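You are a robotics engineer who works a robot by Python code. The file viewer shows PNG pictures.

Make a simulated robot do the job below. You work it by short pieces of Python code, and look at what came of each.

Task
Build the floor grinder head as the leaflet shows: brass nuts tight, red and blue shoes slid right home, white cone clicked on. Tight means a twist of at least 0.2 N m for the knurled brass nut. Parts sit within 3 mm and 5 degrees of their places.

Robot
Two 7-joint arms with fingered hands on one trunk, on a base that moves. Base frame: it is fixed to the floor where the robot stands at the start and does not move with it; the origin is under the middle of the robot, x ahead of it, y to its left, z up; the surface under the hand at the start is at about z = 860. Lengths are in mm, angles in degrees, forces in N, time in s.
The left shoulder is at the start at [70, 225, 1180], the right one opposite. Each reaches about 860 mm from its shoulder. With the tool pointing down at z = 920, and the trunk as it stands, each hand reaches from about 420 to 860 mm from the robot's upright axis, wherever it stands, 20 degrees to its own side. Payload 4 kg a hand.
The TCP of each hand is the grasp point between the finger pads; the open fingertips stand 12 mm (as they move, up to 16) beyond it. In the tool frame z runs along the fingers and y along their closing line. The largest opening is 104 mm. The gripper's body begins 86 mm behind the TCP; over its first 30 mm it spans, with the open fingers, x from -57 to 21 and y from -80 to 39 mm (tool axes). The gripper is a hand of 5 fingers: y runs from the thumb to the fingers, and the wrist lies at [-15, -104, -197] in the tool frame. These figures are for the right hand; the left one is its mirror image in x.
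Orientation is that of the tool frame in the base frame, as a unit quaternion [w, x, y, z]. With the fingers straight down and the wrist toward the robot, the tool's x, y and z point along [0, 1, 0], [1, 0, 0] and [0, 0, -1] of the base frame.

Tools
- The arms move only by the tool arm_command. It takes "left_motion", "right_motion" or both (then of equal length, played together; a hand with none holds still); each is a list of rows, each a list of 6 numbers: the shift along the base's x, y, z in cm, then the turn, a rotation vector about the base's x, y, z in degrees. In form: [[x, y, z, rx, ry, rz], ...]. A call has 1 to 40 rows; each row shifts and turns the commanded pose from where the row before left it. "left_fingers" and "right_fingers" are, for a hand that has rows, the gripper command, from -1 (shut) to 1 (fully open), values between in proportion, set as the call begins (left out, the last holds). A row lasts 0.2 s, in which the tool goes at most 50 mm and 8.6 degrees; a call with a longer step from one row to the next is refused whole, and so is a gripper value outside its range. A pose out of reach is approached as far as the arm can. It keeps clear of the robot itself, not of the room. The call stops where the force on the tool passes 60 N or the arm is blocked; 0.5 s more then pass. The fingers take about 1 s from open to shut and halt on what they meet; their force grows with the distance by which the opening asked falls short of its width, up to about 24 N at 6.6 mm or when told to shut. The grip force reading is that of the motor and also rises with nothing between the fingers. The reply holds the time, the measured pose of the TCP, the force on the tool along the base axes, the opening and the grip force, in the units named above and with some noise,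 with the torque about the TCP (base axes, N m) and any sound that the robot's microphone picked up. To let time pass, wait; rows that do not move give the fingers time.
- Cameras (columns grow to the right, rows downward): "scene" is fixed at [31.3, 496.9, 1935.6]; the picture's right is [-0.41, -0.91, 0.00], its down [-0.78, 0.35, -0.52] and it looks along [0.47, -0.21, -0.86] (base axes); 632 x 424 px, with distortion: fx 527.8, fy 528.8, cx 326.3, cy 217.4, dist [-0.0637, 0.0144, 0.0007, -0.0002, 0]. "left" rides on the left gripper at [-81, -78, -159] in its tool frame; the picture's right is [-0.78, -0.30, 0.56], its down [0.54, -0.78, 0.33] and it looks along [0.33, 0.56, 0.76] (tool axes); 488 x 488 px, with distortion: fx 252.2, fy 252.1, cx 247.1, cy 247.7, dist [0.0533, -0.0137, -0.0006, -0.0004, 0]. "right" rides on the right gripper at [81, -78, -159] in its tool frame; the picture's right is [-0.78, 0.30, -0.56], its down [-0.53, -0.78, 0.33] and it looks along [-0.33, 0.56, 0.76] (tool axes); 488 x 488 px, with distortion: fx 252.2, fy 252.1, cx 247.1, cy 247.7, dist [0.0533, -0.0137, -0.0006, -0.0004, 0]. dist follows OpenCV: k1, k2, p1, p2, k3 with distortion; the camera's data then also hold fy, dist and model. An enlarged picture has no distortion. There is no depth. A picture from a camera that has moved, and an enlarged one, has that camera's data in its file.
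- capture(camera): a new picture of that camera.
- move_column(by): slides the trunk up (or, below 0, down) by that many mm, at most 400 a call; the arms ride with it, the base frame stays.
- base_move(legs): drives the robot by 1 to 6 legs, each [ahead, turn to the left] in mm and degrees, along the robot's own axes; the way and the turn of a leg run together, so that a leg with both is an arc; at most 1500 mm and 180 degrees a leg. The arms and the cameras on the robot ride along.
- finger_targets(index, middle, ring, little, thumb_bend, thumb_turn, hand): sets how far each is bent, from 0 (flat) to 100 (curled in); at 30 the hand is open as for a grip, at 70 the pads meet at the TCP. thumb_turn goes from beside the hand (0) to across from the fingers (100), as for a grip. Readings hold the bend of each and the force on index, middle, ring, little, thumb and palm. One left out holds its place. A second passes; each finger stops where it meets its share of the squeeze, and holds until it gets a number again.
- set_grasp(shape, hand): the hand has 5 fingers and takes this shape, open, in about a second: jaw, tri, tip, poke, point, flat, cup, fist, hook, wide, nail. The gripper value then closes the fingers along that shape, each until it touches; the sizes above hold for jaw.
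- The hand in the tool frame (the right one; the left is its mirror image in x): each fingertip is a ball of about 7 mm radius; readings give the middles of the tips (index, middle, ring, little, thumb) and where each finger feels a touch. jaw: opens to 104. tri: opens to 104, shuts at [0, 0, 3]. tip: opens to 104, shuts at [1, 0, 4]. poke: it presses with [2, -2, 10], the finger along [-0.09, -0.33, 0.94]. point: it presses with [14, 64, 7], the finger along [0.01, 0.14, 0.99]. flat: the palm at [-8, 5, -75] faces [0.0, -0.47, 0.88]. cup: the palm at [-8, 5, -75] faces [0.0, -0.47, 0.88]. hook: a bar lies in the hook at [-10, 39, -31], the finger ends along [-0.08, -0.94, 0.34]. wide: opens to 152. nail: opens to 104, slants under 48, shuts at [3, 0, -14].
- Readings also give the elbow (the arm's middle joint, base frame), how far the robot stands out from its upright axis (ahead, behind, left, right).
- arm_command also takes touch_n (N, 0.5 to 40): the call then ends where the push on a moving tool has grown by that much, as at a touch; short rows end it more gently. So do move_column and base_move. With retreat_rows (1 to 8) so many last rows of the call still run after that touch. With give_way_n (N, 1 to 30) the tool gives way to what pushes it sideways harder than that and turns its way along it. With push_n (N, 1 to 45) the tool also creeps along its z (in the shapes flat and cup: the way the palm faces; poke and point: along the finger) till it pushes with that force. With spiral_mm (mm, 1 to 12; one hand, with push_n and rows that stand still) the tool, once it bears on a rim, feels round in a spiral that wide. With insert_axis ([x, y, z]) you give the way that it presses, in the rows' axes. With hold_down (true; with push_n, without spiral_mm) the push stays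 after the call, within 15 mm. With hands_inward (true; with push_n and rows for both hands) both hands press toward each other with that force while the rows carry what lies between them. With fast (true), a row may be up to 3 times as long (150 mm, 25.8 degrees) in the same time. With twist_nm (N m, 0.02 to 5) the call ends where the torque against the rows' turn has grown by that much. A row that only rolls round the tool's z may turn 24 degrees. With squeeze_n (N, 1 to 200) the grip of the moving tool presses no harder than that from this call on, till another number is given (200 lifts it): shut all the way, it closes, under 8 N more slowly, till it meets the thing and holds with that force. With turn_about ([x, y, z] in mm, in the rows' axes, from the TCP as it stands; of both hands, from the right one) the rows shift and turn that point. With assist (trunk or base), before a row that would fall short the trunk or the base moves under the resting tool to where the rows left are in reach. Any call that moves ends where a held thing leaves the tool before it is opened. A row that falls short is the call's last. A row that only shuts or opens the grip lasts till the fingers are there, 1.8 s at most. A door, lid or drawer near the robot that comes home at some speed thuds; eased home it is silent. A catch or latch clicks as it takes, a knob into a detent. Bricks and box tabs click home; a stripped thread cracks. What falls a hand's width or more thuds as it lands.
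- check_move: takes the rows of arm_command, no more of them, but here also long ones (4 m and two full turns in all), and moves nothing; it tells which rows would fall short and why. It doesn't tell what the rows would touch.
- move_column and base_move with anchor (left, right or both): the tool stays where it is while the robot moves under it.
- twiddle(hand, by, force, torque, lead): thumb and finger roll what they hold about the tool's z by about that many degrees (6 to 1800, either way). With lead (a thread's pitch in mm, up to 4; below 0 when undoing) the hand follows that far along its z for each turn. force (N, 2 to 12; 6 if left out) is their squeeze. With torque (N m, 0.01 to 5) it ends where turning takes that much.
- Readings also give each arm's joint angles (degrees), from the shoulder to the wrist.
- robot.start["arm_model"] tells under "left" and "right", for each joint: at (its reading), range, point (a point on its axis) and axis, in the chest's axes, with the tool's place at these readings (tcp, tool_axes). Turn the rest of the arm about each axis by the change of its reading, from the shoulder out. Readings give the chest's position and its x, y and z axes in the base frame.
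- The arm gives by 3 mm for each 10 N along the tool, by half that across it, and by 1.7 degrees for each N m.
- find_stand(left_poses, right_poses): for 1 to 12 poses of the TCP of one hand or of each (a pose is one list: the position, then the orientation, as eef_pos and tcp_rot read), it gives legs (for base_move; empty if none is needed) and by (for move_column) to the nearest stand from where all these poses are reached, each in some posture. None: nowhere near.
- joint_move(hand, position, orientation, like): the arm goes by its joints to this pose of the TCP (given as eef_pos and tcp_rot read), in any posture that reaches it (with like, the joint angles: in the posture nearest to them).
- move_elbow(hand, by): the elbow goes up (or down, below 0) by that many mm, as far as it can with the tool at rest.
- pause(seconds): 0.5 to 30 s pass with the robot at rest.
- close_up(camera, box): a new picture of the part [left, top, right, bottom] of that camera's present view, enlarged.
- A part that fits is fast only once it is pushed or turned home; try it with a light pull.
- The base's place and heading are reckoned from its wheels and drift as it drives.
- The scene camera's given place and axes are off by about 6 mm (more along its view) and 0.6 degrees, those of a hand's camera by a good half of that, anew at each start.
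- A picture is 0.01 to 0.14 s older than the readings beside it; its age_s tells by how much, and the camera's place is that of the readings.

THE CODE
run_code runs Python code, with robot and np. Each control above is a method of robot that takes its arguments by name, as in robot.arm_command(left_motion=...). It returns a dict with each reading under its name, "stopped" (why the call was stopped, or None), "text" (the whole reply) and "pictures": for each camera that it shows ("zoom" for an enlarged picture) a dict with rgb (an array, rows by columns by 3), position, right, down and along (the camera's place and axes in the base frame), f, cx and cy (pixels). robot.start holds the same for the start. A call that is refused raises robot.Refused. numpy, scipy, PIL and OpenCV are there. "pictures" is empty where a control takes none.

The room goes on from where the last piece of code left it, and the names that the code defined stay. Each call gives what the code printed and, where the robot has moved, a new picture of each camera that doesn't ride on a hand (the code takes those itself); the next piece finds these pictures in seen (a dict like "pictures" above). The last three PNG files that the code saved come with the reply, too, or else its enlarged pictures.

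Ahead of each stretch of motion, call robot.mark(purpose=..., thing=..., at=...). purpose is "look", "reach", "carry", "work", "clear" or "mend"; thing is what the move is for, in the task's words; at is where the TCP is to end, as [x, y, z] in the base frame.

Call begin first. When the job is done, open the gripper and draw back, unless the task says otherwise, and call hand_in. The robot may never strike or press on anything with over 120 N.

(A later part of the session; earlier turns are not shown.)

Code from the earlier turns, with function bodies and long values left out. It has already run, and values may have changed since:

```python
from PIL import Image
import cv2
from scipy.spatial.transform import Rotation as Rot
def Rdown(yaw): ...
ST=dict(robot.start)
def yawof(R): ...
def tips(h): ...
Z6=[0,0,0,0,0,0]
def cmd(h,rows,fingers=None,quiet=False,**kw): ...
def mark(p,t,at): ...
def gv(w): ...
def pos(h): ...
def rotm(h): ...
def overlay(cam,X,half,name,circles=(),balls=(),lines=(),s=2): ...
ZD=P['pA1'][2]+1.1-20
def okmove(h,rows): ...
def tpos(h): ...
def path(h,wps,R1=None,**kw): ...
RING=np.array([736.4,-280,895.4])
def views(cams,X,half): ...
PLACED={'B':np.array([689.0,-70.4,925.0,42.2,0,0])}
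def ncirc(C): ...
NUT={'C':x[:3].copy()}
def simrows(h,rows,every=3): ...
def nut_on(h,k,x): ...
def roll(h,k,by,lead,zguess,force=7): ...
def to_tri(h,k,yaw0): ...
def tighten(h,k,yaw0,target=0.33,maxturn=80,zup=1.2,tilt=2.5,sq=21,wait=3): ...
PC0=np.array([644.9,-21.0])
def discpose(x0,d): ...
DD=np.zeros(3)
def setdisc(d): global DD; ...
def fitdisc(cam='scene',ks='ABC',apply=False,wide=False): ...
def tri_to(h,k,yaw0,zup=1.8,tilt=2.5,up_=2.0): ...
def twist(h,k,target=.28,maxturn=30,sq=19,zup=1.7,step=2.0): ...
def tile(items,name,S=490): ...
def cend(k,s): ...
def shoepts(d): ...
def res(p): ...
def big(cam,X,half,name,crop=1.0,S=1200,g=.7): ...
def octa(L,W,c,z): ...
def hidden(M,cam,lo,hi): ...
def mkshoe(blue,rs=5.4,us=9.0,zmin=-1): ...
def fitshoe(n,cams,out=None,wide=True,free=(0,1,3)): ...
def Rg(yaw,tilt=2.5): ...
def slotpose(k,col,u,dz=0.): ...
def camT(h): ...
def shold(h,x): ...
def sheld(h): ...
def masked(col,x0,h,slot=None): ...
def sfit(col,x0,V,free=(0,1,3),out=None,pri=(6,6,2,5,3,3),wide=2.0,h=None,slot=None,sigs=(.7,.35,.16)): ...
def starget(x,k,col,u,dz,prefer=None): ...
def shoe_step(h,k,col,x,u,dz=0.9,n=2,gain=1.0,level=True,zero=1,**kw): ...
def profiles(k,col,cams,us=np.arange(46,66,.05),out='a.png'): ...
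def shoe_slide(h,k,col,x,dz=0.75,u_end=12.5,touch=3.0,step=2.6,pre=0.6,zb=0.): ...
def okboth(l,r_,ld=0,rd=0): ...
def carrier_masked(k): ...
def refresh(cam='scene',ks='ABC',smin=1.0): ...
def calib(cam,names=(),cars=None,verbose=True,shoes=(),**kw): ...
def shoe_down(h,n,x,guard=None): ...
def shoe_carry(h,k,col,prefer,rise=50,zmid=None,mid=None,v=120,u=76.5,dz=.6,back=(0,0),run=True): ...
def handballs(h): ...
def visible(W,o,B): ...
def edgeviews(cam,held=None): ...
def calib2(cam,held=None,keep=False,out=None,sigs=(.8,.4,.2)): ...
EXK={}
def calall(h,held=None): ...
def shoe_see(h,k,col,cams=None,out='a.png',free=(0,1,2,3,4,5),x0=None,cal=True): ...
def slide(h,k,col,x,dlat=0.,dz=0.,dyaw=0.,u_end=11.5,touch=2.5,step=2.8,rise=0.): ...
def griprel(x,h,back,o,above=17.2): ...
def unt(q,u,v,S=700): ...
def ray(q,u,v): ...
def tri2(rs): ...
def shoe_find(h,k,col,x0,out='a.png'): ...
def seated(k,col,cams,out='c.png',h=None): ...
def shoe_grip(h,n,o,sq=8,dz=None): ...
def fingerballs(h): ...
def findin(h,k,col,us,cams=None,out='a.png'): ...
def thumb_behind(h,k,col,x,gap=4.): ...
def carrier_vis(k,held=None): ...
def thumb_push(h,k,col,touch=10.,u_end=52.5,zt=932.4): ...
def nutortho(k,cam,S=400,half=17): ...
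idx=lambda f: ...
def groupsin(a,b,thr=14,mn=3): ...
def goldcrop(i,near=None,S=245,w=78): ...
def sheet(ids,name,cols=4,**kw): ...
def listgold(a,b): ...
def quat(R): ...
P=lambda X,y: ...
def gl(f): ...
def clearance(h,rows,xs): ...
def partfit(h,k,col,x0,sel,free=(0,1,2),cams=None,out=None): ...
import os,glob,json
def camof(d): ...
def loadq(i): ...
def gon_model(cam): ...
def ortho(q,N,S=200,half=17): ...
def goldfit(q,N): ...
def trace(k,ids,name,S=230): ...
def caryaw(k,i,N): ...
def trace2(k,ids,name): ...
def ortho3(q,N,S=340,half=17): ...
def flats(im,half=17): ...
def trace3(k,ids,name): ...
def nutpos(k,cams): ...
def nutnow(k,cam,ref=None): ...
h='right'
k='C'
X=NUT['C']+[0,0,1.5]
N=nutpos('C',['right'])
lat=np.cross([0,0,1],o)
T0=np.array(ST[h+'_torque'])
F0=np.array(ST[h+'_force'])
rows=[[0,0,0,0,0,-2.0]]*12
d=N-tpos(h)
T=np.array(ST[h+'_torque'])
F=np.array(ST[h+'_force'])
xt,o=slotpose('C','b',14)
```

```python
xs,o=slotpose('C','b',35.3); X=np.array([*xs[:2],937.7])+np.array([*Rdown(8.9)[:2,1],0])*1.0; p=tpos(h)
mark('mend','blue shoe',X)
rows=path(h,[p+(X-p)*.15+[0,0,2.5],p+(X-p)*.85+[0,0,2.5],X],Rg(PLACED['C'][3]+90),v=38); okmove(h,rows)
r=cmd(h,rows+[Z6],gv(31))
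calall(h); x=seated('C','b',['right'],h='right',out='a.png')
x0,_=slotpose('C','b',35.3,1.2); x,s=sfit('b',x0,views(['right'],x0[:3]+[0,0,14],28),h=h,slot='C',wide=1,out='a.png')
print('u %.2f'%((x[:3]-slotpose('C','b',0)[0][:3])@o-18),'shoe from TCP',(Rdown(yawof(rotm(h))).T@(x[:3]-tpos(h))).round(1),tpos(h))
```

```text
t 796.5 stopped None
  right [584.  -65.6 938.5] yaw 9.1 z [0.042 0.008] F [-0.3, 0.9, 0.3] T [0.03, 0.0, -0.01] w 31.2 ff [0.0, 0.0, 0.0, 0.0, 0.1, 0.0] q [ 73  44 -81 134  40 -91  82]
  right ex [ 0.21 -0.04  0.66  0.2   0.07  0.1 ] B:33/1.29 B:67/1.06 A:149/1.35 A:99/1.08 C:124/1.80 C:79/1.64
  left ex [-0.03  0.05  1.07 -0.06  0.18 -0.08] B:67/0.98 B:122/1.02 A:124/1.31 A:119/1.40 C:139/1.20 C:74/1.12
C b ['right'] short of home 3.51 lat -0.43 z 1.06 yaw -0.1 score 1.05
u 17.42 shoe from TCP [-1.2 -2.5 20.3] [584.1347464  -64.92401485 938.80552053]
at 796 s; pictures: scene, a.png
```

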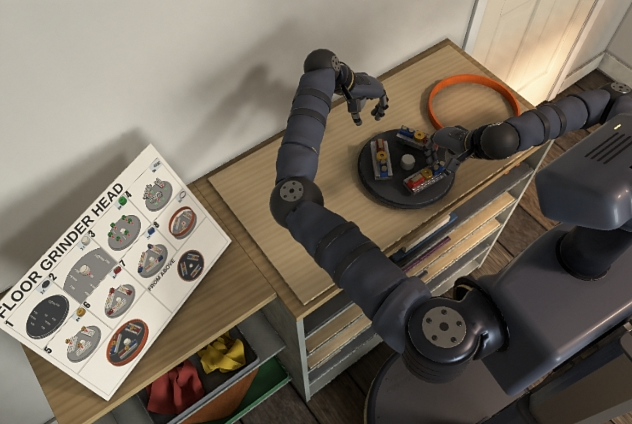

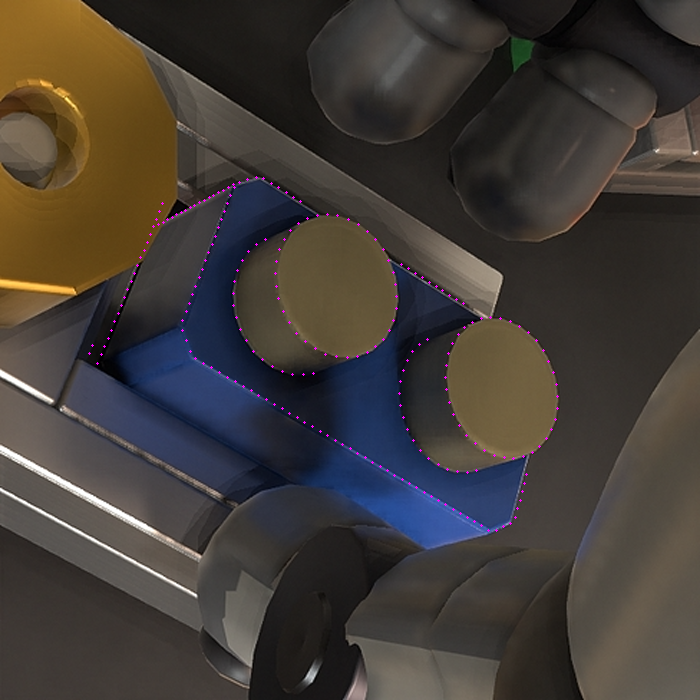

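```python
d=-Rdown(9)[:,1]*1.2+[0,0,-1.1]
r=cmd(h,[[*(d/20).tolist(),0,0,0]]*2+[Z6]*4,-1,squeeze_n=7)
if ST[h+'_finger forces'][4]<4: r=cmd(h,[Z6]*3)
mark('mend','blue shoe',tpos(h)-o*3.5)
rows=[[*(-o*s/10).round(4).tolist(),0,0,0] for s in (.8,1.,1.,.8,.6,.6,.5,.5)]
r=cmd(h,rows,touch_n=3.)
refresh('scene',ks='AC'); calall(h)
x0,_=slotpose('C','b',32,1.2); x,s=sfit('b',x0,views(['right'],x0[:3]+[0,0,14],28),h=h,slot='C',wide=1,out='a.png')
print('u %.2f'%((x[:3]-slotpose('C','b',0)[0][:3])@o-18),tpos(h)); nutnow('C',h)
xt,o=slotpose('C','b',14); big('right',xt[:3]+[0,0,8],16,'b.png',S=900,g=.5);
```

```text
t 799.4 stopped None
  right [582.7 -64.9 936.1] yaw 9.2 z [0.043 0.008] F [1.0, 0.5, 2.0] T [-0.02, 0.1, 0.02] w 10.0 ff [1.7, 2.8, 0.0, 0.0, 3.8, 0.0] q [ 74  44 -82 134  39 -90  82]
  | left_mean force: [-0.01, -0.02, -0.03]
  | right_mean force: [0.7, 0.24, 1.97]
  | right_touch: [[8.6, 8.7, 3.0], [-5.6, 7.6, 6.7], -, -, [1.4, -9.1, 2.3]]
t 800.2 stopped None
  right [582.3 -65.2 936. ] yaw 9.2 z [0.042 0.008] F [-0.4, 0.1, 0.9] T [0.0, 0.01, 0.04] w 10.0 ff [2.0, 3.4, 0.0, 0.0, 5.1, 0.0] q [ 74  44 -82 134  40 -90  82]
  | left_mean force: [-0.12, -0.25, 0.1]
  | right_mean force: [0.21, -0.26, 3.84]
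  | right_touch: [[7.5, 9.6, 2.7], [-5.6, 7.8, 8.4], -, -, [1.1, -8.2, 2.3]]
t 802.4 stopped None
  right [582.  -60.6 938.2] yaw 9.2 z [0.043 0.009] F [-2.5, -4.1, 15.3] T [0.04, -0.2, -0.11] w 10.3 ff [0.1, 0.0, 0.0, 0.0, 0.0, 0.0] q [ 73  43 -82 134  39 -91  83]
  refresh A scene [ 0.16  0.6  -0.57] 1.4 
  refresh C scene [-1.14  1.61 -1.15] 1.31 
  right ex [-0.84  0.6  -0.38 -0.01  0.07 -0.05] B:74/1.07 A:149/1.36 A:99/1.07 C:124/1.75 C:66/1.50
  left ex [-0.7   1.28  1.19 -0.31  0.06  0.05] B:83/0.54 B:122/0.83 A:124/1.26 A:119/1.29 C:136/1.14 C:64/1.15
u 14.48 [580.90854253 -60.09662314 937.70040788]
C right nut 21.6 (0.66) rel 13.9
at 802 s; pictures: scene, a.png, b.png
```

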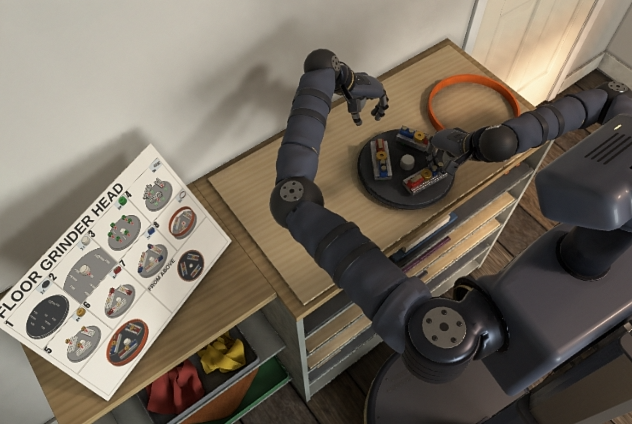

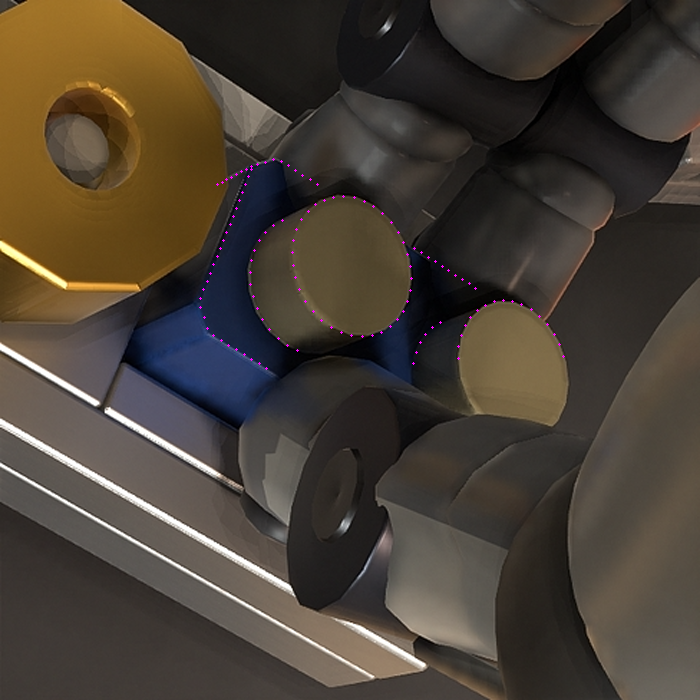

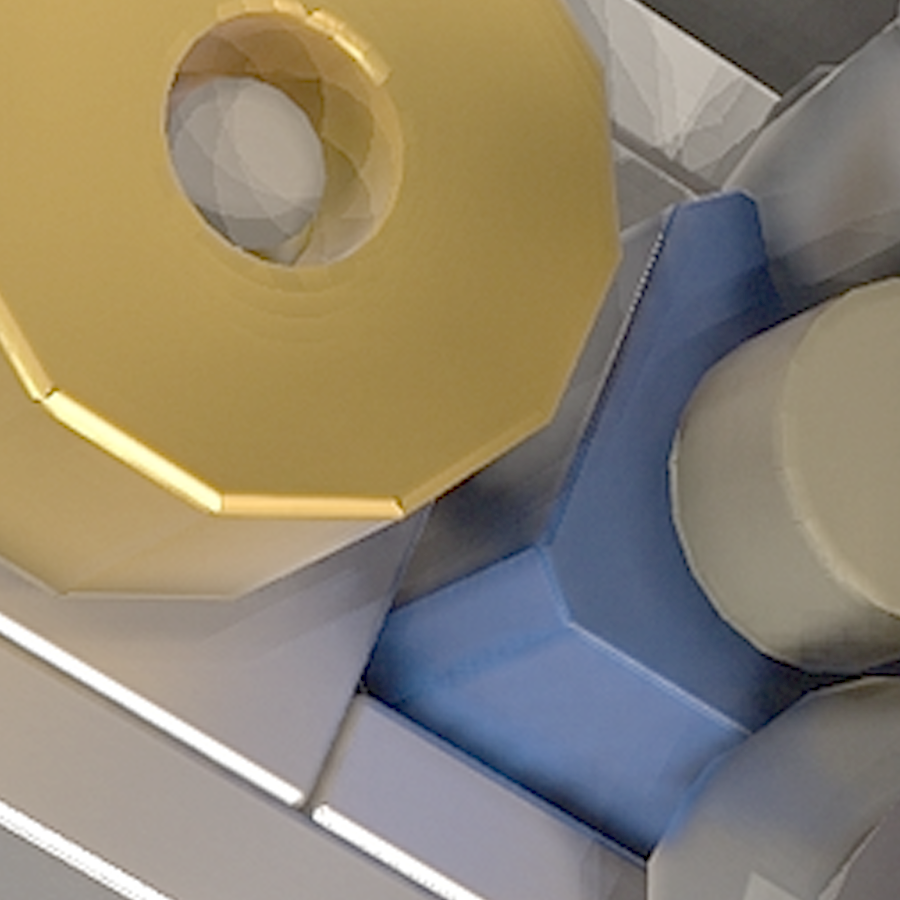

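```python
mark('mend','brass nut',tpos(h)+[0,0,5])
r=cmd(h,[[0,0,.3,0,0,0],[0,0,.2,0,0,0],Z6,Z6],gv(35))
refresh('scene',ks='AC'); EXK.clear(); calall(h)
for kk in 'AC': NUT[kk]=nutpos(kk,['right']); nutnow(kk,'right')
NUT['B']=nutpos('B',['left']); nutnow('B','left')
seated('C','b',['right','left'],h='right',out='a.png'); seated('C','r',['right','left','scene'],h='right',out=None); print(tpos(h),PLACED,NUT)
```

```text
t 803.7 stopped None
  right [581.4 -60.6 940.8] yaw 9.2 z [0.04  0.008] F [-0.1, 0.4, -0.9] T [0.03, 0.0, 0.0] w 35.0 ff [0.0, 0.0, 0.0, 0.0, 0.1, 0.1] q [ 74  43 -82 134  40 -92  83]
  | left_mean force: [-0.23, -0.03, 0.03]
  | right_mean force: [-0.18, -0.15, 0.19]
  refresh A scene [ 0.06  0.1  -0.05] 1.41 
  refresh C scene [-0.07  0.15 -0.02] 1.28 
  right ex [-0.96  0.98 -0.3   0.05 -0.14 -0.03] B:40/0.51 B:61/1.03 A:149/1.39 A:100/1.07 C:124/1.77 C:77/1.55
  left ex [-0.54  1.15  1.03 -0.29  0.05 -0.01] B:66/0.47 B:122/0.75 A:124/1.27 A:119/1.31 C:135/1.16 C:80/1.05
A right nut 0.3 (0.67) rel 22.0
C right nut 22.2 (0.65) rel 14.4
B left nut 19.2 (0.65) rel 11.0
C b ['right', 'left'] short of home 0.35 lat 0.40 z 1.04 yaw 0.1 score 0.88
C r ['right', 'left', 'scene'] short of home -0.04 lat -0.31 z 0.93 yaw 0.2 score 1.00
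[580.79016332 -59.53774103 940.68322916] {'B': array([682.89774194, -73.47696036, 924.86757834,  38.13879169,   0.        ,   0.        ]), 'A': array([666.94892998,  40.72225484, 925.13853761, -21.69084287,   0.        ,   0.        ]), 'C': array([575.62945538, -29.64686431, 925.1       , -82.22956193,   0.        ,   0.        ])} {'C': array([576.10015787, -29.40007641, 936.85      ]), 'A': array([666.97812534,  40.93273598, 936.85      ]), 'B': array([681.95366487, -73.3083311 , 936.85      ])}
at 804 s; pictures: scene, a.png
```

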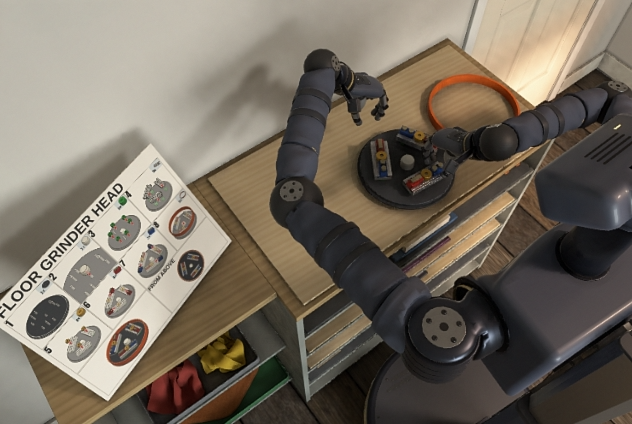

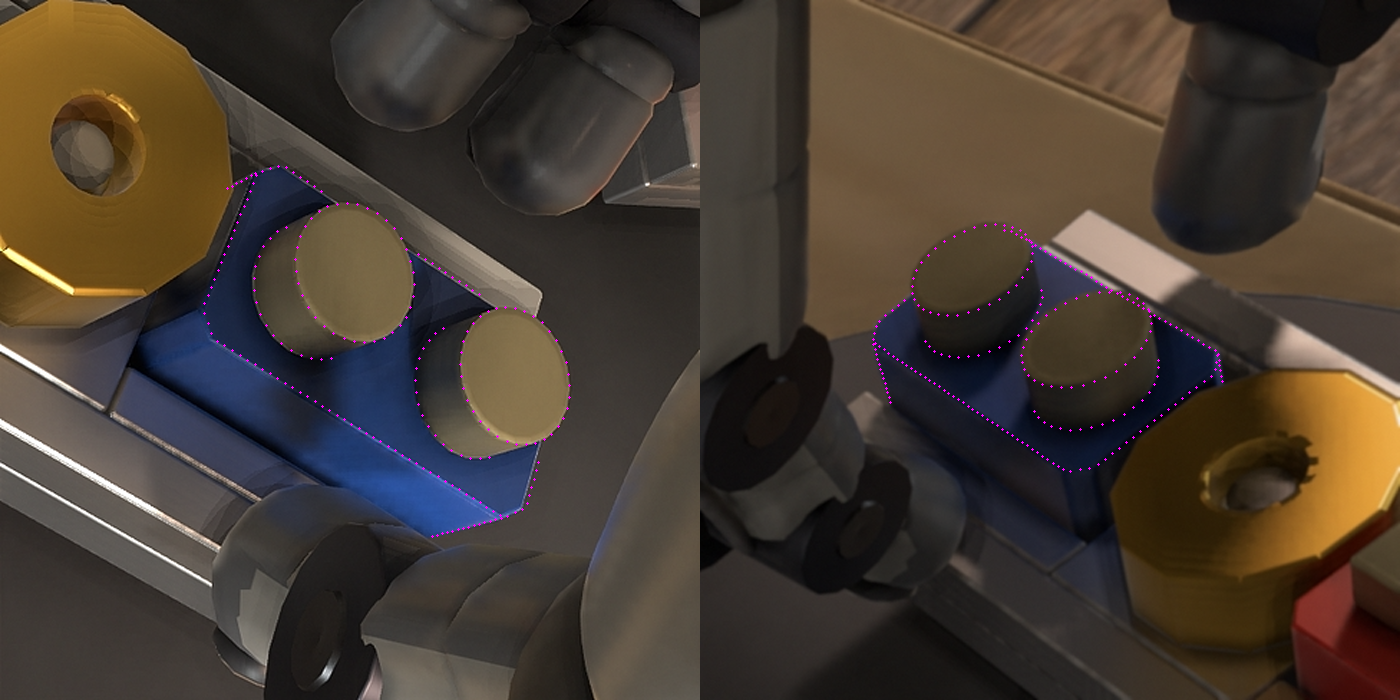

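```python
def follow(kref,old,k):
    """move carrier k's stored pose with the disc, by the change seen on carrier kref"""
    da=PLACED[kref][3]-old[3]; R=Rot.from_euler('z',da,degrees=True).as_matrix()[:2,:2]
    PLACED[k][:2]=PLACED[kref][:2]+R@(PLACED[k][:2]-old[:2]); PLACED[k][3]+=da
PLACED['B'][:]=[683.35,-73.32,924.87,37.84,0,0]; follow('A',np.array([666.74,40.03,925.14,-21.07,0,0]),'B'); print(PLACED['B'].round(2))
EXK.clear(); calall(h); NUT['C']=nutpos('C',['right']); k='C'
X=NUT['C']+[0,0,2.2]; p=tpos(h); mark('mend','brass nut',X)
rows=path(h,[p+(X-p)*[.85,.85,.2],X],Rg(PLACED['C'][3]+90+11.5),v=35,rfrac=(.3,1)); okmove(h,rows)
r=cmd(h,rows+[Z6],gv(36))
calall(h); N=nutpos('C',['right']); print('off',(X-tpos(h)).round(1),'tool',(rotm(h).T@(N-tpos(h))).round(1)); overlay(h,N,32,'a.png',circles=ncirc(N))
xt,o=slotpose('C','b',0); lat=np.cross([0,0,1],o); print(((tips(h)-pos(h)+tpos(h)-N)@np.stack([o,lat,[0,0,1]],1))[[0,1,4]].round(1))
```

```text
[682.33 -72.8  924.87  37.22   0.     0.  ]
  right ex [-0.9   0.68 -0.47  0.12 -0.15  0.03] B:39/0.66 B:62/1.15 A:149/1.37 A:100/1.12 C:124/1.76 C:77/1.52
  left ex [-0.21  0.27  1.35 -0.07  0.13 -0.03] B:65/1.02 B:123/0.84 A:124/1.26 A:119/1.35 C:135/1.18 C:81/1.07
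t 805.2 stopped None
  right [577.2 -30.8 939.2] yaw 19.0 z [0.042 0.017] F [-0.4, -0.5, 0.5] T [-0.01, 0.01, -0.04] w 36.9 ff [0.0, 0.0, 0.0, 0.0, 0.0, 0.0] q [ 74  41 -82 133  41 -86  76]
  right ex [-1.15 -0.2   0.6   0.17 -0.06  0.06] B:27/1.12 A:150/1.37 A:99/1.02 C:115/1.62
  left ex [ 0.12  0.41  1.42 -0.05  0.2  -0.01] B:83/0.96 B:123/0.92 A:124/1.29 A:119/1.33 C:125/1.10 C:39/1.08
off [-0.2  1.1 -0.7] tool [1.1 0.2 2.9]
[[-11.6  22.6   1.6]
 [  4.1  25.9   0.1]
 [  6.1 -24.3  -1.2]]
at 805 s; pictures: scene, a.png
```

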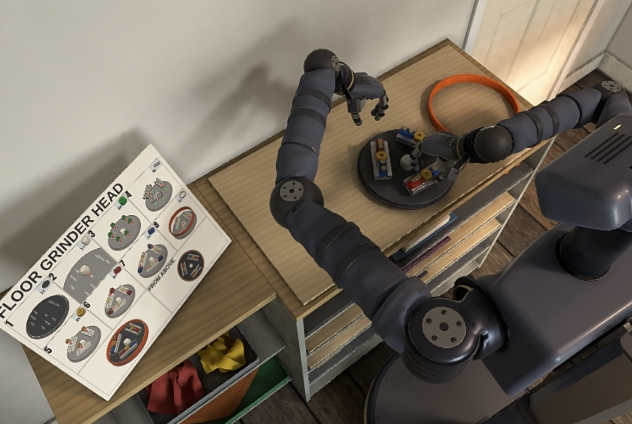

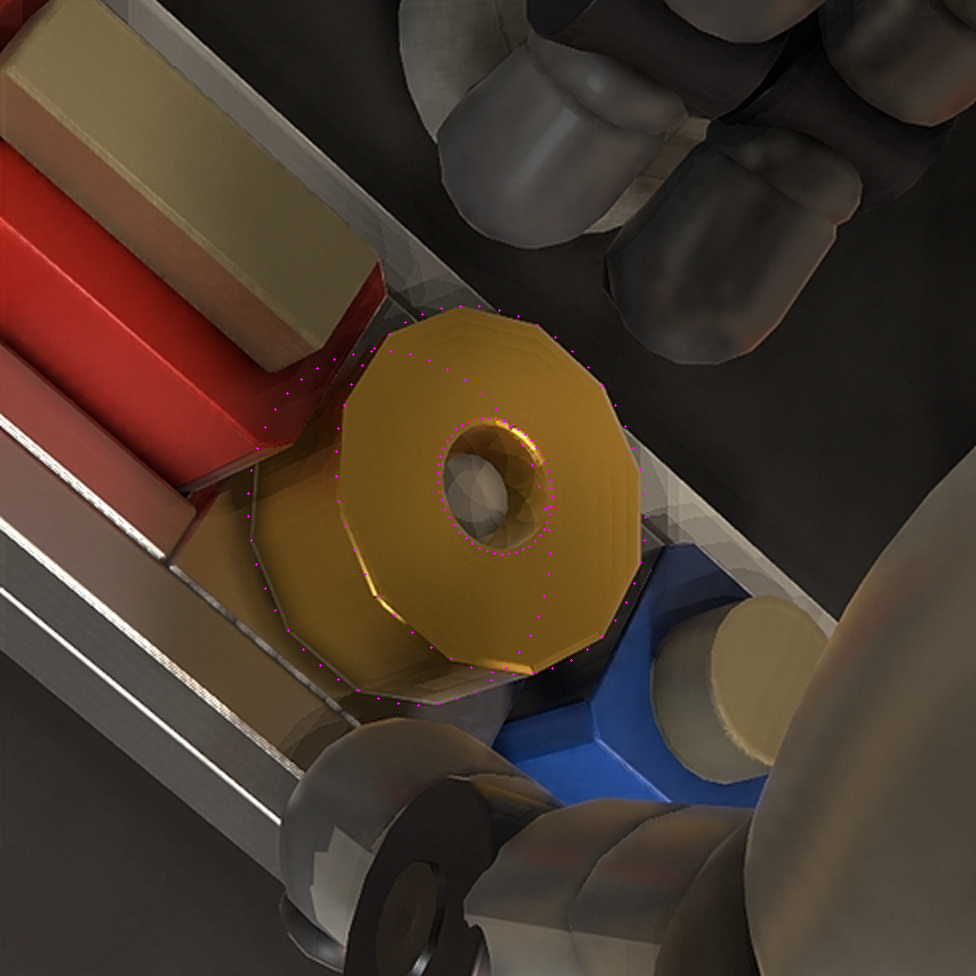

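```python
tx=rotm(h)[:,0]*[1,1,0]; d=tx*1.2+[0,0,-.7]
r=cmd(h,[[*(d/20).round(4).tolist(),0,0,0]]*2+[Z6]*8,-1,squeeze_n=21); T0=np.array(ST[h+'_torque']); F0=np.array(ST[h+'_force'])
calall(h); e=rotm(h).T@(N-tpos(h)); print('tool',e.round(1),tpos(h))
print(((tips(h)-pos(h)+tpos(h)-N)@np.stack([o,lat,[0,0,1]],1))[[0,1,4]].round(1)); overlay(h,N,30,'a.png',circles=ncirc(N))
```

```text
t 808.3 stopped None
  right [575.9 -29.7 937.5] yaw 18.9 z [0.039 0.014] F [1.0, -2.1, 0.3] T [-0.01, -0.03, -0.06] w 16.3 ff [9.3, 9.0, 0.1, 0.1, 17.1, 0.0] q [ 74  40 -82 132  41 -86  76]
  | left_mean force: [0.11, 0.05, -0.08]
  | right_mean force: [0.97, -1.1, 0.18]
  | right_touch: [[7.4, 11.2, 4.1], [-5.9, 9.0, 4.5], -, -, [0.3, -12.0, 2.6]]
  right ex [-0.01 -0.48  1.11  0.17 -0.05  0.02] A:150/1.37 A:99/1.00 C:108/1.63 C:57/1.42
  left ex [-0.16 -0.05  1.65  0.01  0.15  0.03] B:83/0.94 B:123/0.92 A:124/1.27 A:119/1.35 C:126/1.16
tool [0.3 0.2 1.7] [576.04842344 -29.68551871 938.56464256]
[[-11.   13.4  -2.3]
 [  5.7  14.7  -0.7]
 [  3.8 -16.7  -2.6]]
at 808 s; pictures: scene, a.png
```

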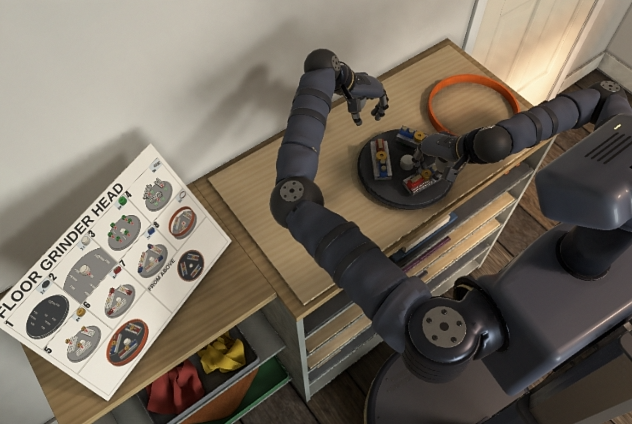

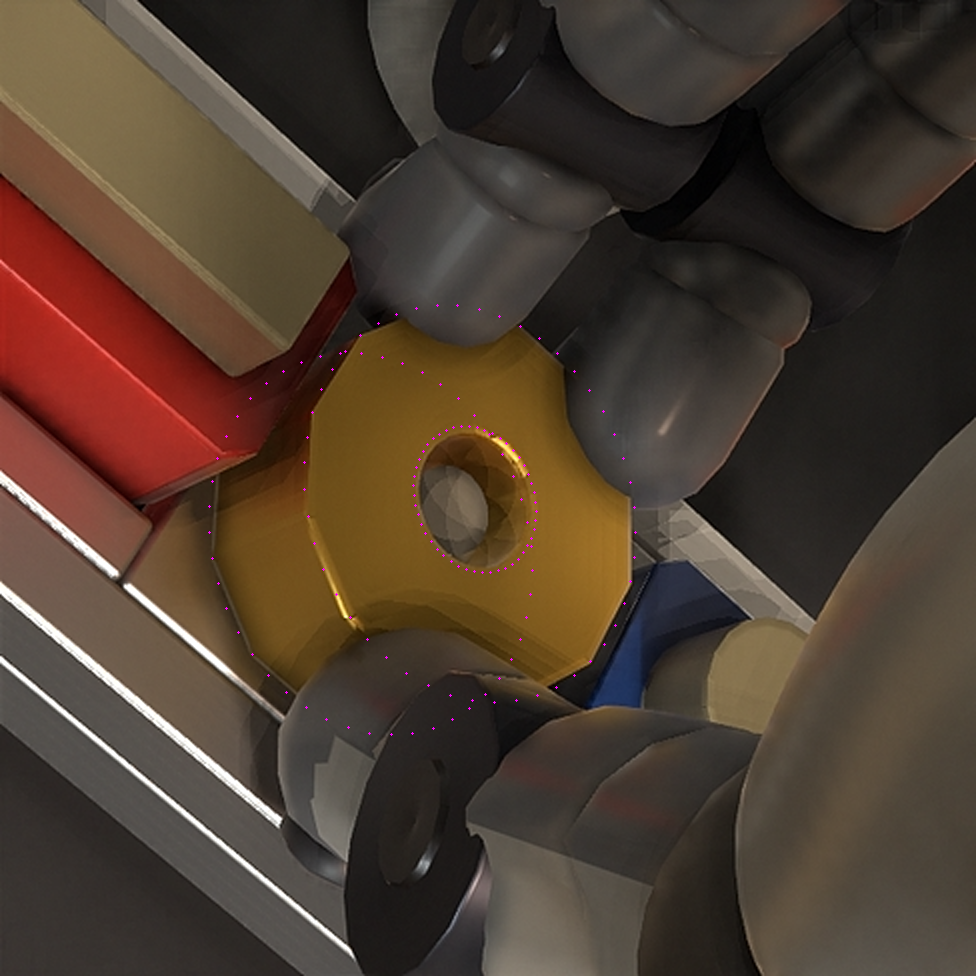

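```python
s_=-o*.17+[0,0,.03]
rows=[[*(s_/10).round(4).tolist(),0,0,-2.0]]*13; okmove(h,rows)
mark('mend','brass nut',tpos(h))
r=cmd(h,rows,twist_nm=.36)
refresh('scene',ks='AC'); calall(h); N=nutpos('C',['right']); d=N-tpos(h); T=np.array(ST[h+'_torque']); F=np.array(ST[h+'_force'])
print('tool',(rotm(h).T@d).round(1),'Tz about the nut %.3f'%(T[2]-np.cross(d/1000,F)[2]),'T0',T0)
i1=nutnow(k,h); overlay(h,N,30,'a.png',circles=ncirc(N))
print(((tips(h)-pos(h)+tpos(h)-N)@np.stack([o,lat,[0,0,1]],1))[[0,1,4]].round(1))
```

```text
t 812.9 stopped None
  right [576.7 -27.7 939.1] yaw -6.4 z [ 0.042 -0.002] F [0.3, -5.8, -0.6] T [0.01, 0.0, 0.35] w 15.8 ff [11.2, 11.1, 0.1, 0.0, 24.7, 0.1] q [  74   30  -84  129   39 -108  100]
  | right_touch: [[6.9, 10.6, 2.7], [-7.2, 10.3, 2.9], -, -, [-1.3, -13.1, 2.1]]
  refresh A scene [-0.06  0.17 -0.12] 1.39 
  refresh C scene [-0.14  0.41 -0.24] 1.23 
  right ex [-1.48 -0.44 -0.88 -0.17  0.    0.42] B:66/1.11 A:147/1.39 A:118/1.10 C:142/1.60
  left ex [-0.23  0.91  1.1  -0.14  0.12  0.06] B:83/0.95 B:122/0.92 A:124/1.26 A:119/1.28 C:127/1.11 C:35/1.33
tool [-1.1  0.2  1.6] Tz about the nut 0.351 T0 [-0.01 -0.03 -0.06]
C right nut 12.3 (0.71) rel 4.7
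[[ -6.5  16.1  -0.7]
 [ 10.8  12.   -1.6]
 [ -2.3 -16.7  -1.8]]
at 813 s; pictures: scene, a.png
```

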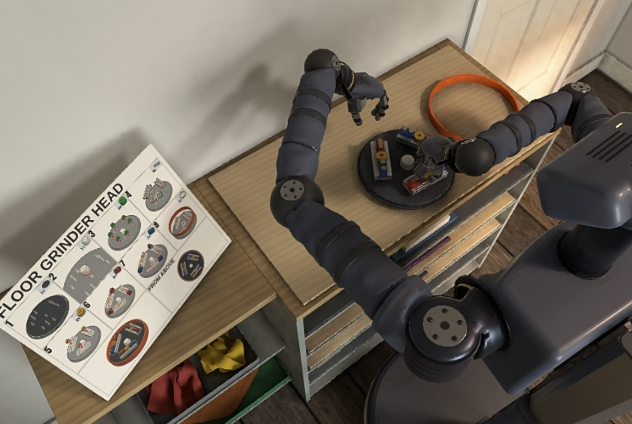

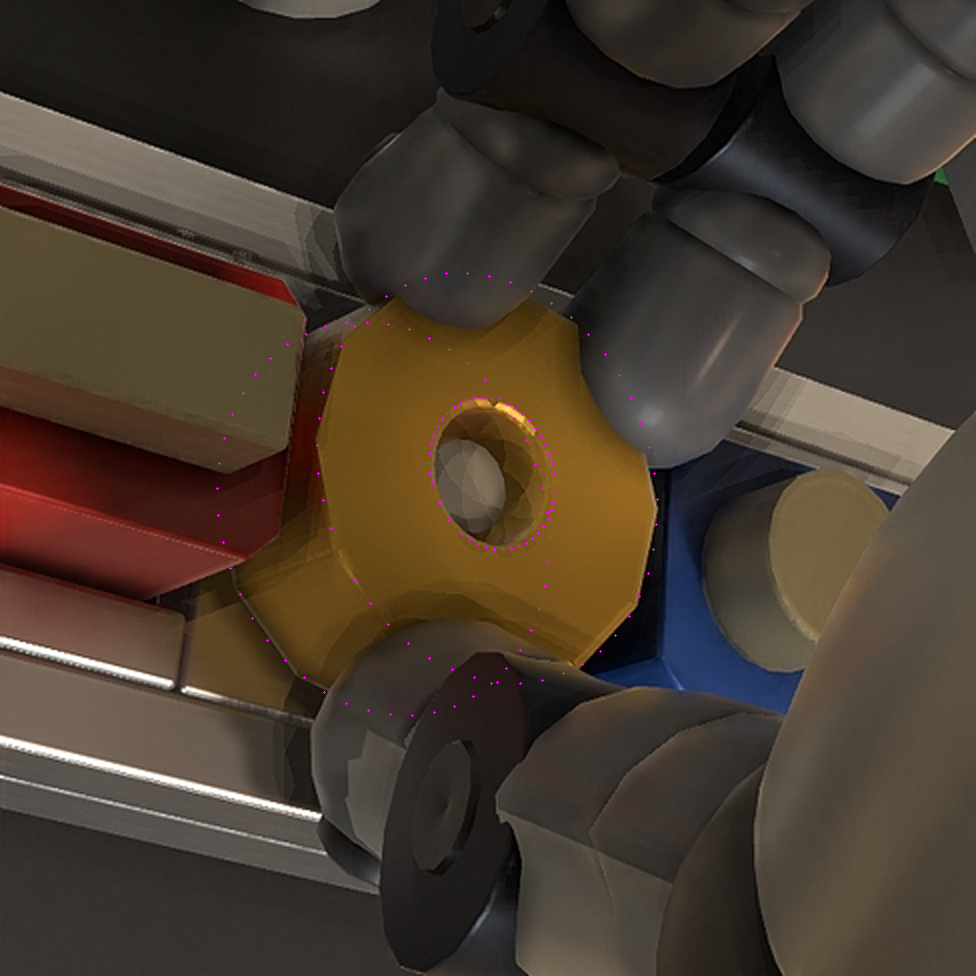

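```python
mark('clear','brass nut',tpos(h)+[0,0,30])
s_=o*.4
r=cmd(h,[[*(s_/10).round(4).tolist(),0,0,3.5]]*2+[[*((s_+[0,0,.8])/10).round(4).tolist(),0,0,3.5]]*2,gv(35))
refresh('scene',ks='AC'); calall(h); i1=nutnow('C',h)
seated('C','b',['right','left'],h='right',out='a.png'); seated('C','r',['right','left','scene'],h='right',out=None)
xt,o=slotpose('C','b',14); big('right',xt[:3]+[0,0,8],16,'b.png',S=900,g=.5);
```

```text
t 814.5 stopped None
  right [577.6 -27.8 940.4] yaw 6.9 z [0.043 0.009] F [-0.1, -0.3, 0.4] T [-0.01, 0.03, 0.01] w 36.9 ff [0.1, 0.0, 0.0, 0.0, 0.1, 0.0] q [ 74  35 -84 131  39 -96  88]
  refresh A scene [ 0.04 -0.08  0.08] 1.4 
  refresh C scene [ 0.13 -0.2   0.12] 1.12 
  right ex [-1.38  0.75  0.12  0.02 -0.04  0.02] B:33/0.89 A:148/1.42 A:118/1.12 C:144/1.54 C:32/1.47
  left ex [ 2.14  0.19  0.06 -0.09  0.15  0.02] B:78/0.96 B:122/0.94 A:124/1.29 A:119/1.35 C:129/1.07 C:37/1.49
C right nut 12.8 (0.68) rel 5.2
C b ['right', 'left'] short of home 0.67 lat -0.48 z 1.42 yaw -0.0 score 0.65
C r ['right', 'left', 'scene'] short of home -0.06 lat -0.28 z 0.95 yaw -0.1 score 0.95
at 814 s; pictures: scene, a.png, b.png
```

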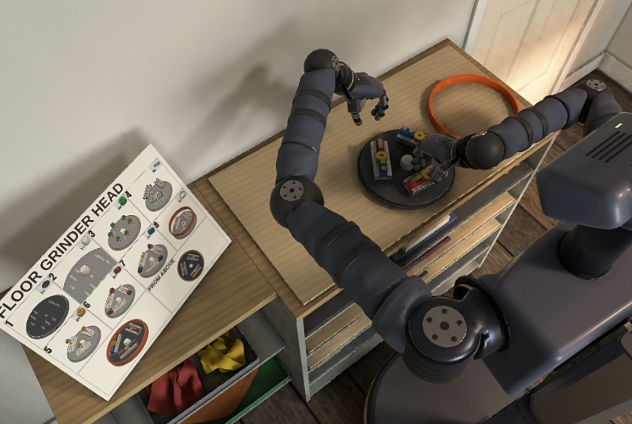

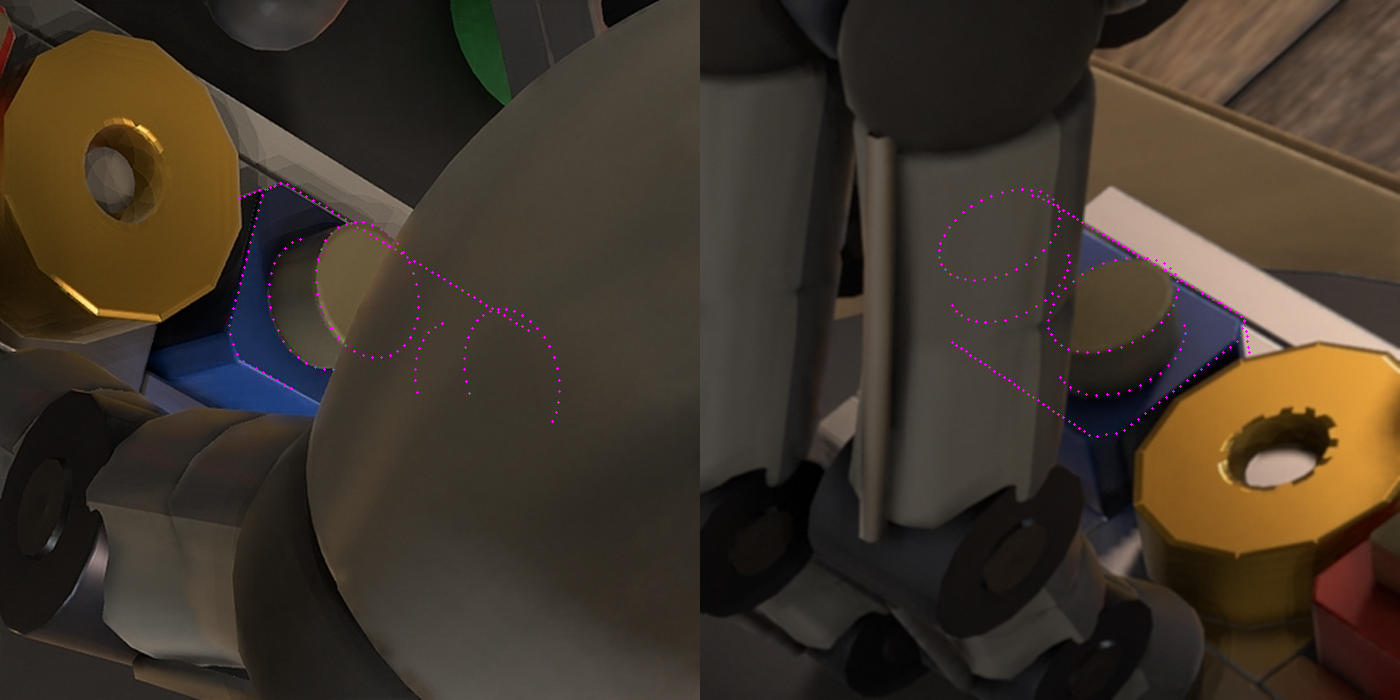

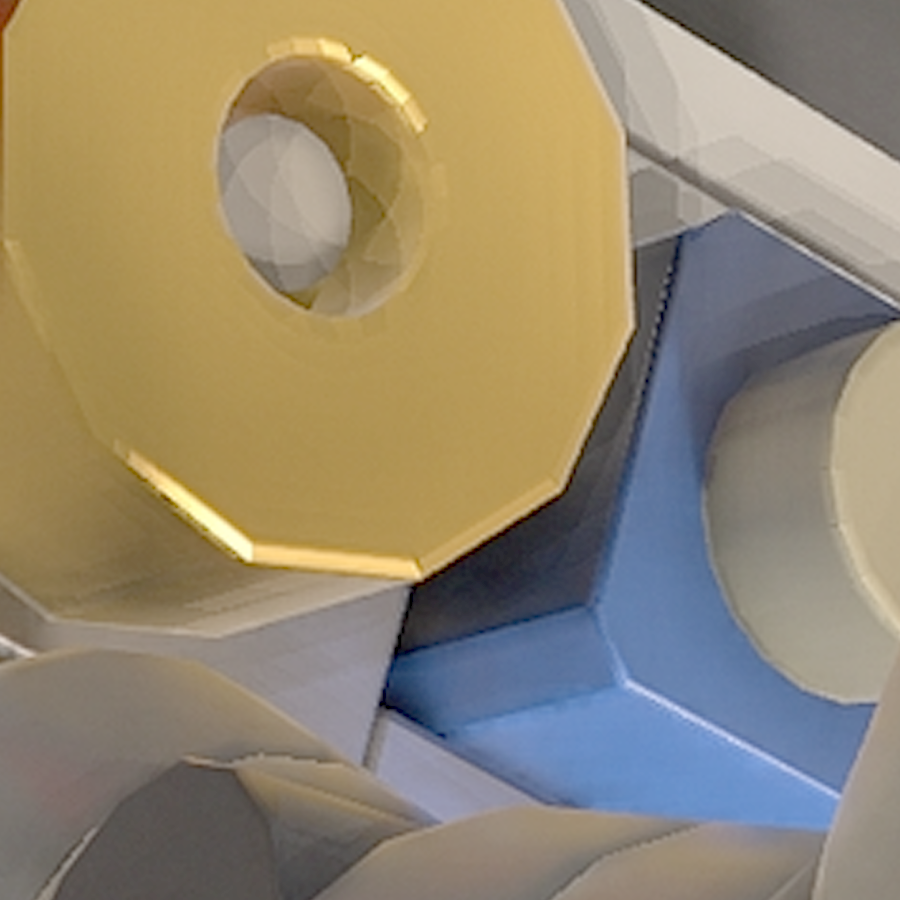

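```python
print(RING, ZD, PC0, DD)
z1=robot.close_up(camera='scene',box=[415,62,535,152])['pictures']['zoom']['rgb']
z2=robot.close_up(camera='scene',box=[345,120,470,215])['pictures']['zoom']['rgb']
z3=robot.close_up(camera='scene',box=[150,195,215,245])['pictures']['zoom']['rgb']
z4=robot.close_up(camera='scene',box=[88,308,168,378])['pictures']['zoom']['rgb']
up=lambda a:np.asarray(Image.fromarray(a).resize((int(a.shape[1]*900/a.shape[0]),900),Image.BICUBIC))
Image.fromarray(up(z1)).save('a.png'); Image.fromarray((255*(up(z2)/255.)**.55).astype(np.uint8)).save('b.png')
Image.fromarray(np.hstack([cv2.resize(z3,(740,560),interpolation=cv2.INTER_CUBIC),cv2.resize(z4,(740,560),interpolation=cv2.INTER_CUBIC)])).save('c.png')
```

```text
[ 736.4 -280.   895.4] 896.3101152640635 [644.9 -21. ] [-0.55  0.1  -2.7 ]
at 814 s; pictures: a.png, b.png, c.png
```

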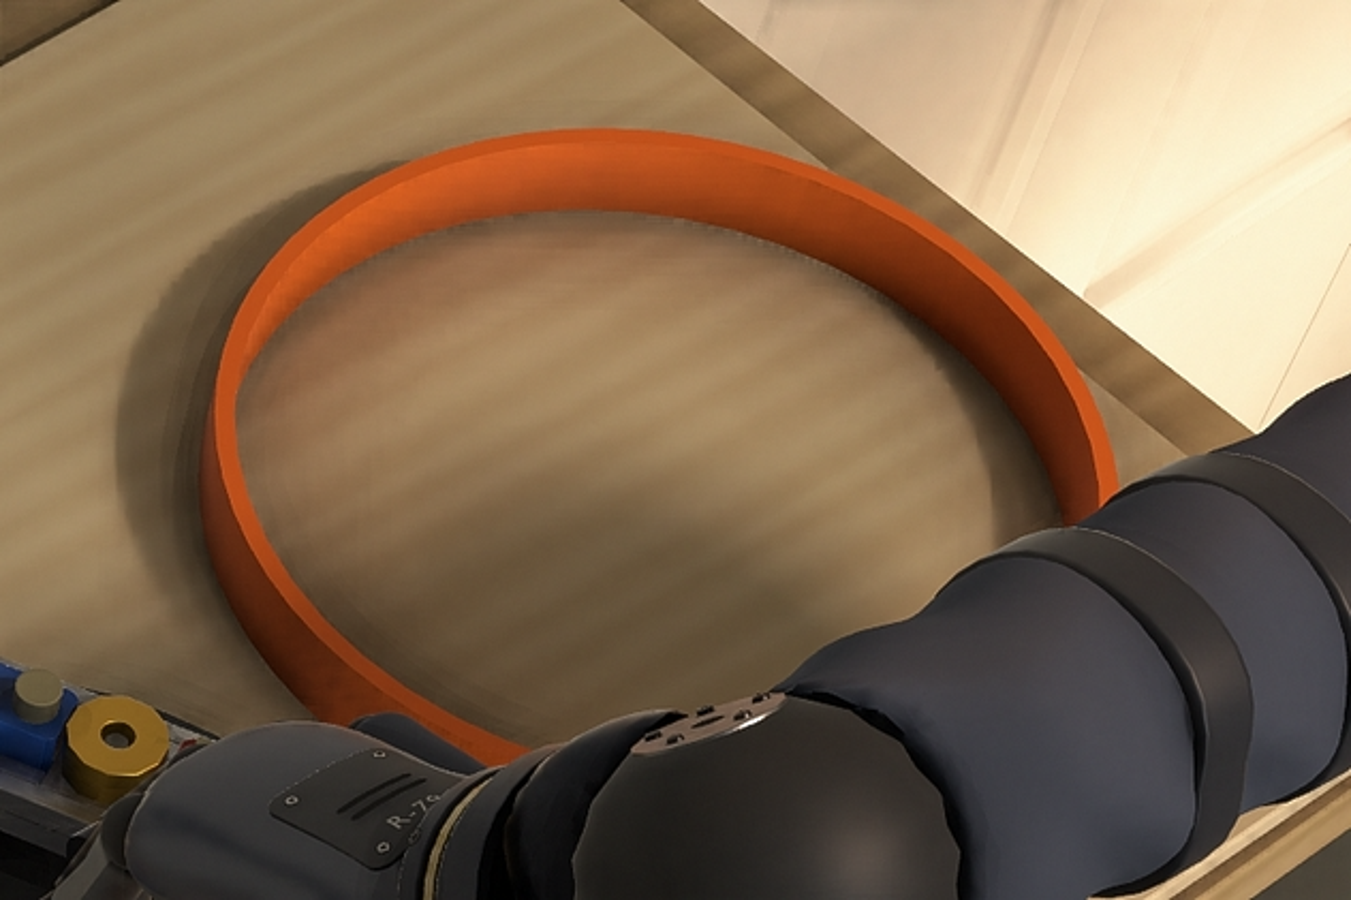

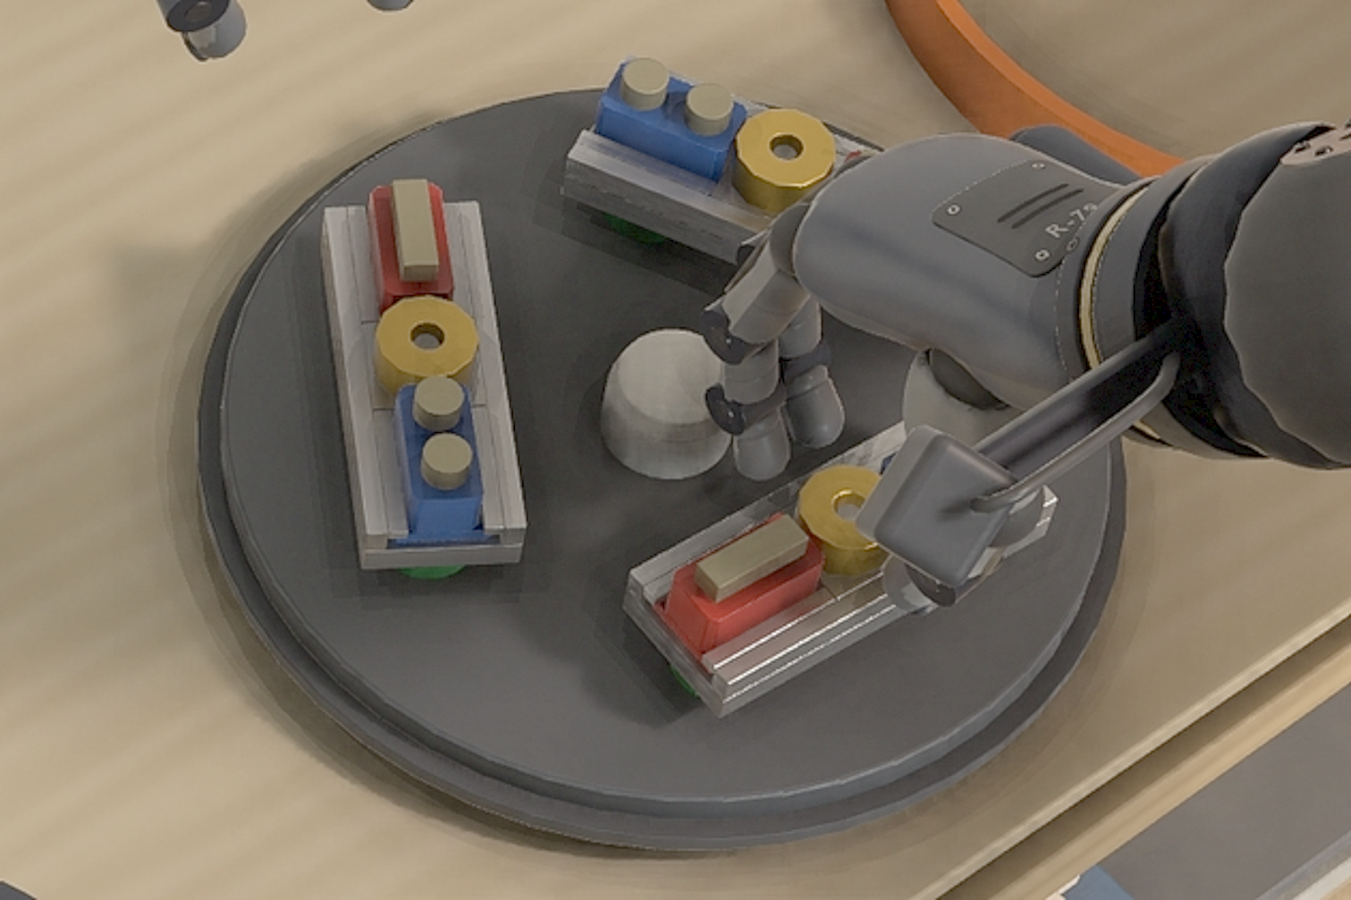

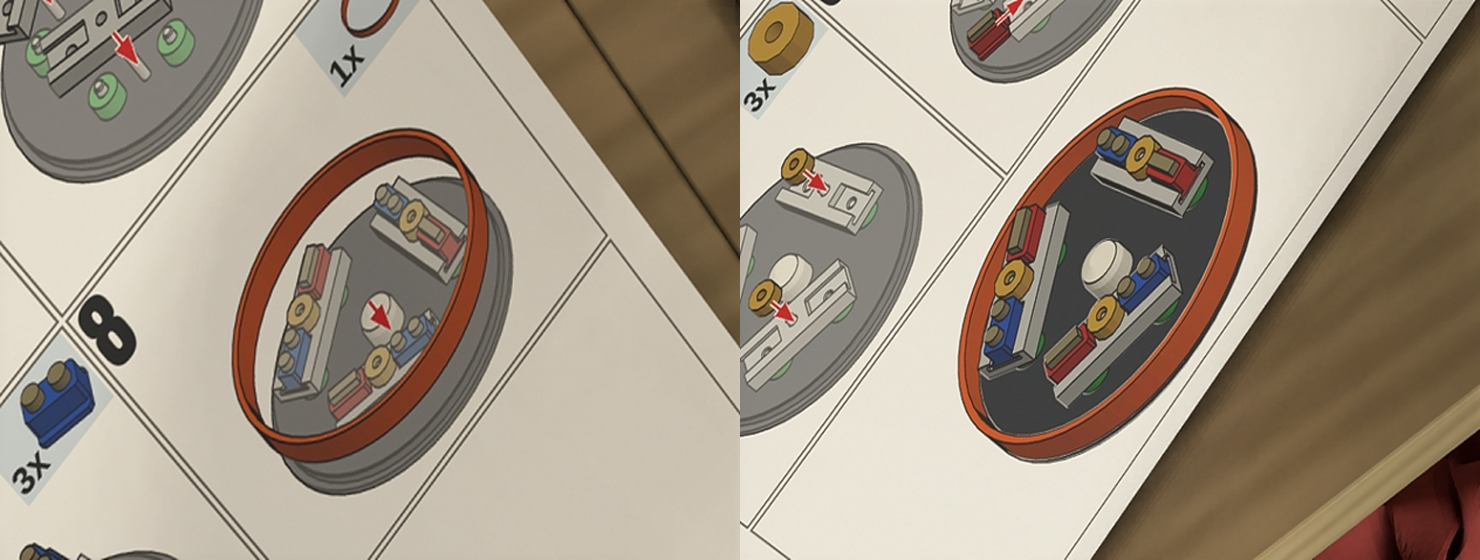

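```python
DCEN=np.mean([NUT[k][:2] for k in 'ABC'],0); print(DCEN, np.mean([PLACED[k][:2] for k in 'ABC'],0))
EXK.clear(); calall('right')
T=[]
for cam,az in (('scene',135),('scene',175),('left',85),('left',125),('right',130),('right',175)):
    X=np.array([*(DCEN+118*np.array([np.cos(np.radians(az)),np.sin(np.radians(az))])),888.])
    try:
        q,M,im=big(cam,X,26,'t.png',S=480,g=.5); T.append(im)
    except Exception as e: print(cam,az,'not in view'); T.append(np.zeros((480,480,3),np.uint8))
Image.fromarray(np.vstack([np.hstack(T[:3]),np.hstack(T[3:])])).save('a.png'); os.remove('t.png')
Image.fromarray(np.hstack([cv2.resize(robot.capture(camera=c)['pictures'][c]['rgb'],(740,740)) for c in ('left','right')])).save('b.png')
```

```text
[641.66641468 -20.56617412] [641.62564531 -20.47628904]
  right ex [-1.37  0.75  0.13  0.02 -0.04  0.02] B:33/0.89 A:148/1.45 A:118/1.13 C:144/1.56 C:32/1.50
  left ex [ 2.1   0.21  0.05 -0.1   0.14  0.02] B:78/0.94 B:122/0.94 A:124/1.28 A:119/1.35 C:129/1.07 C:37/1.46
left 125 not in view
at 814 s; pictures: a.png, b.png
```

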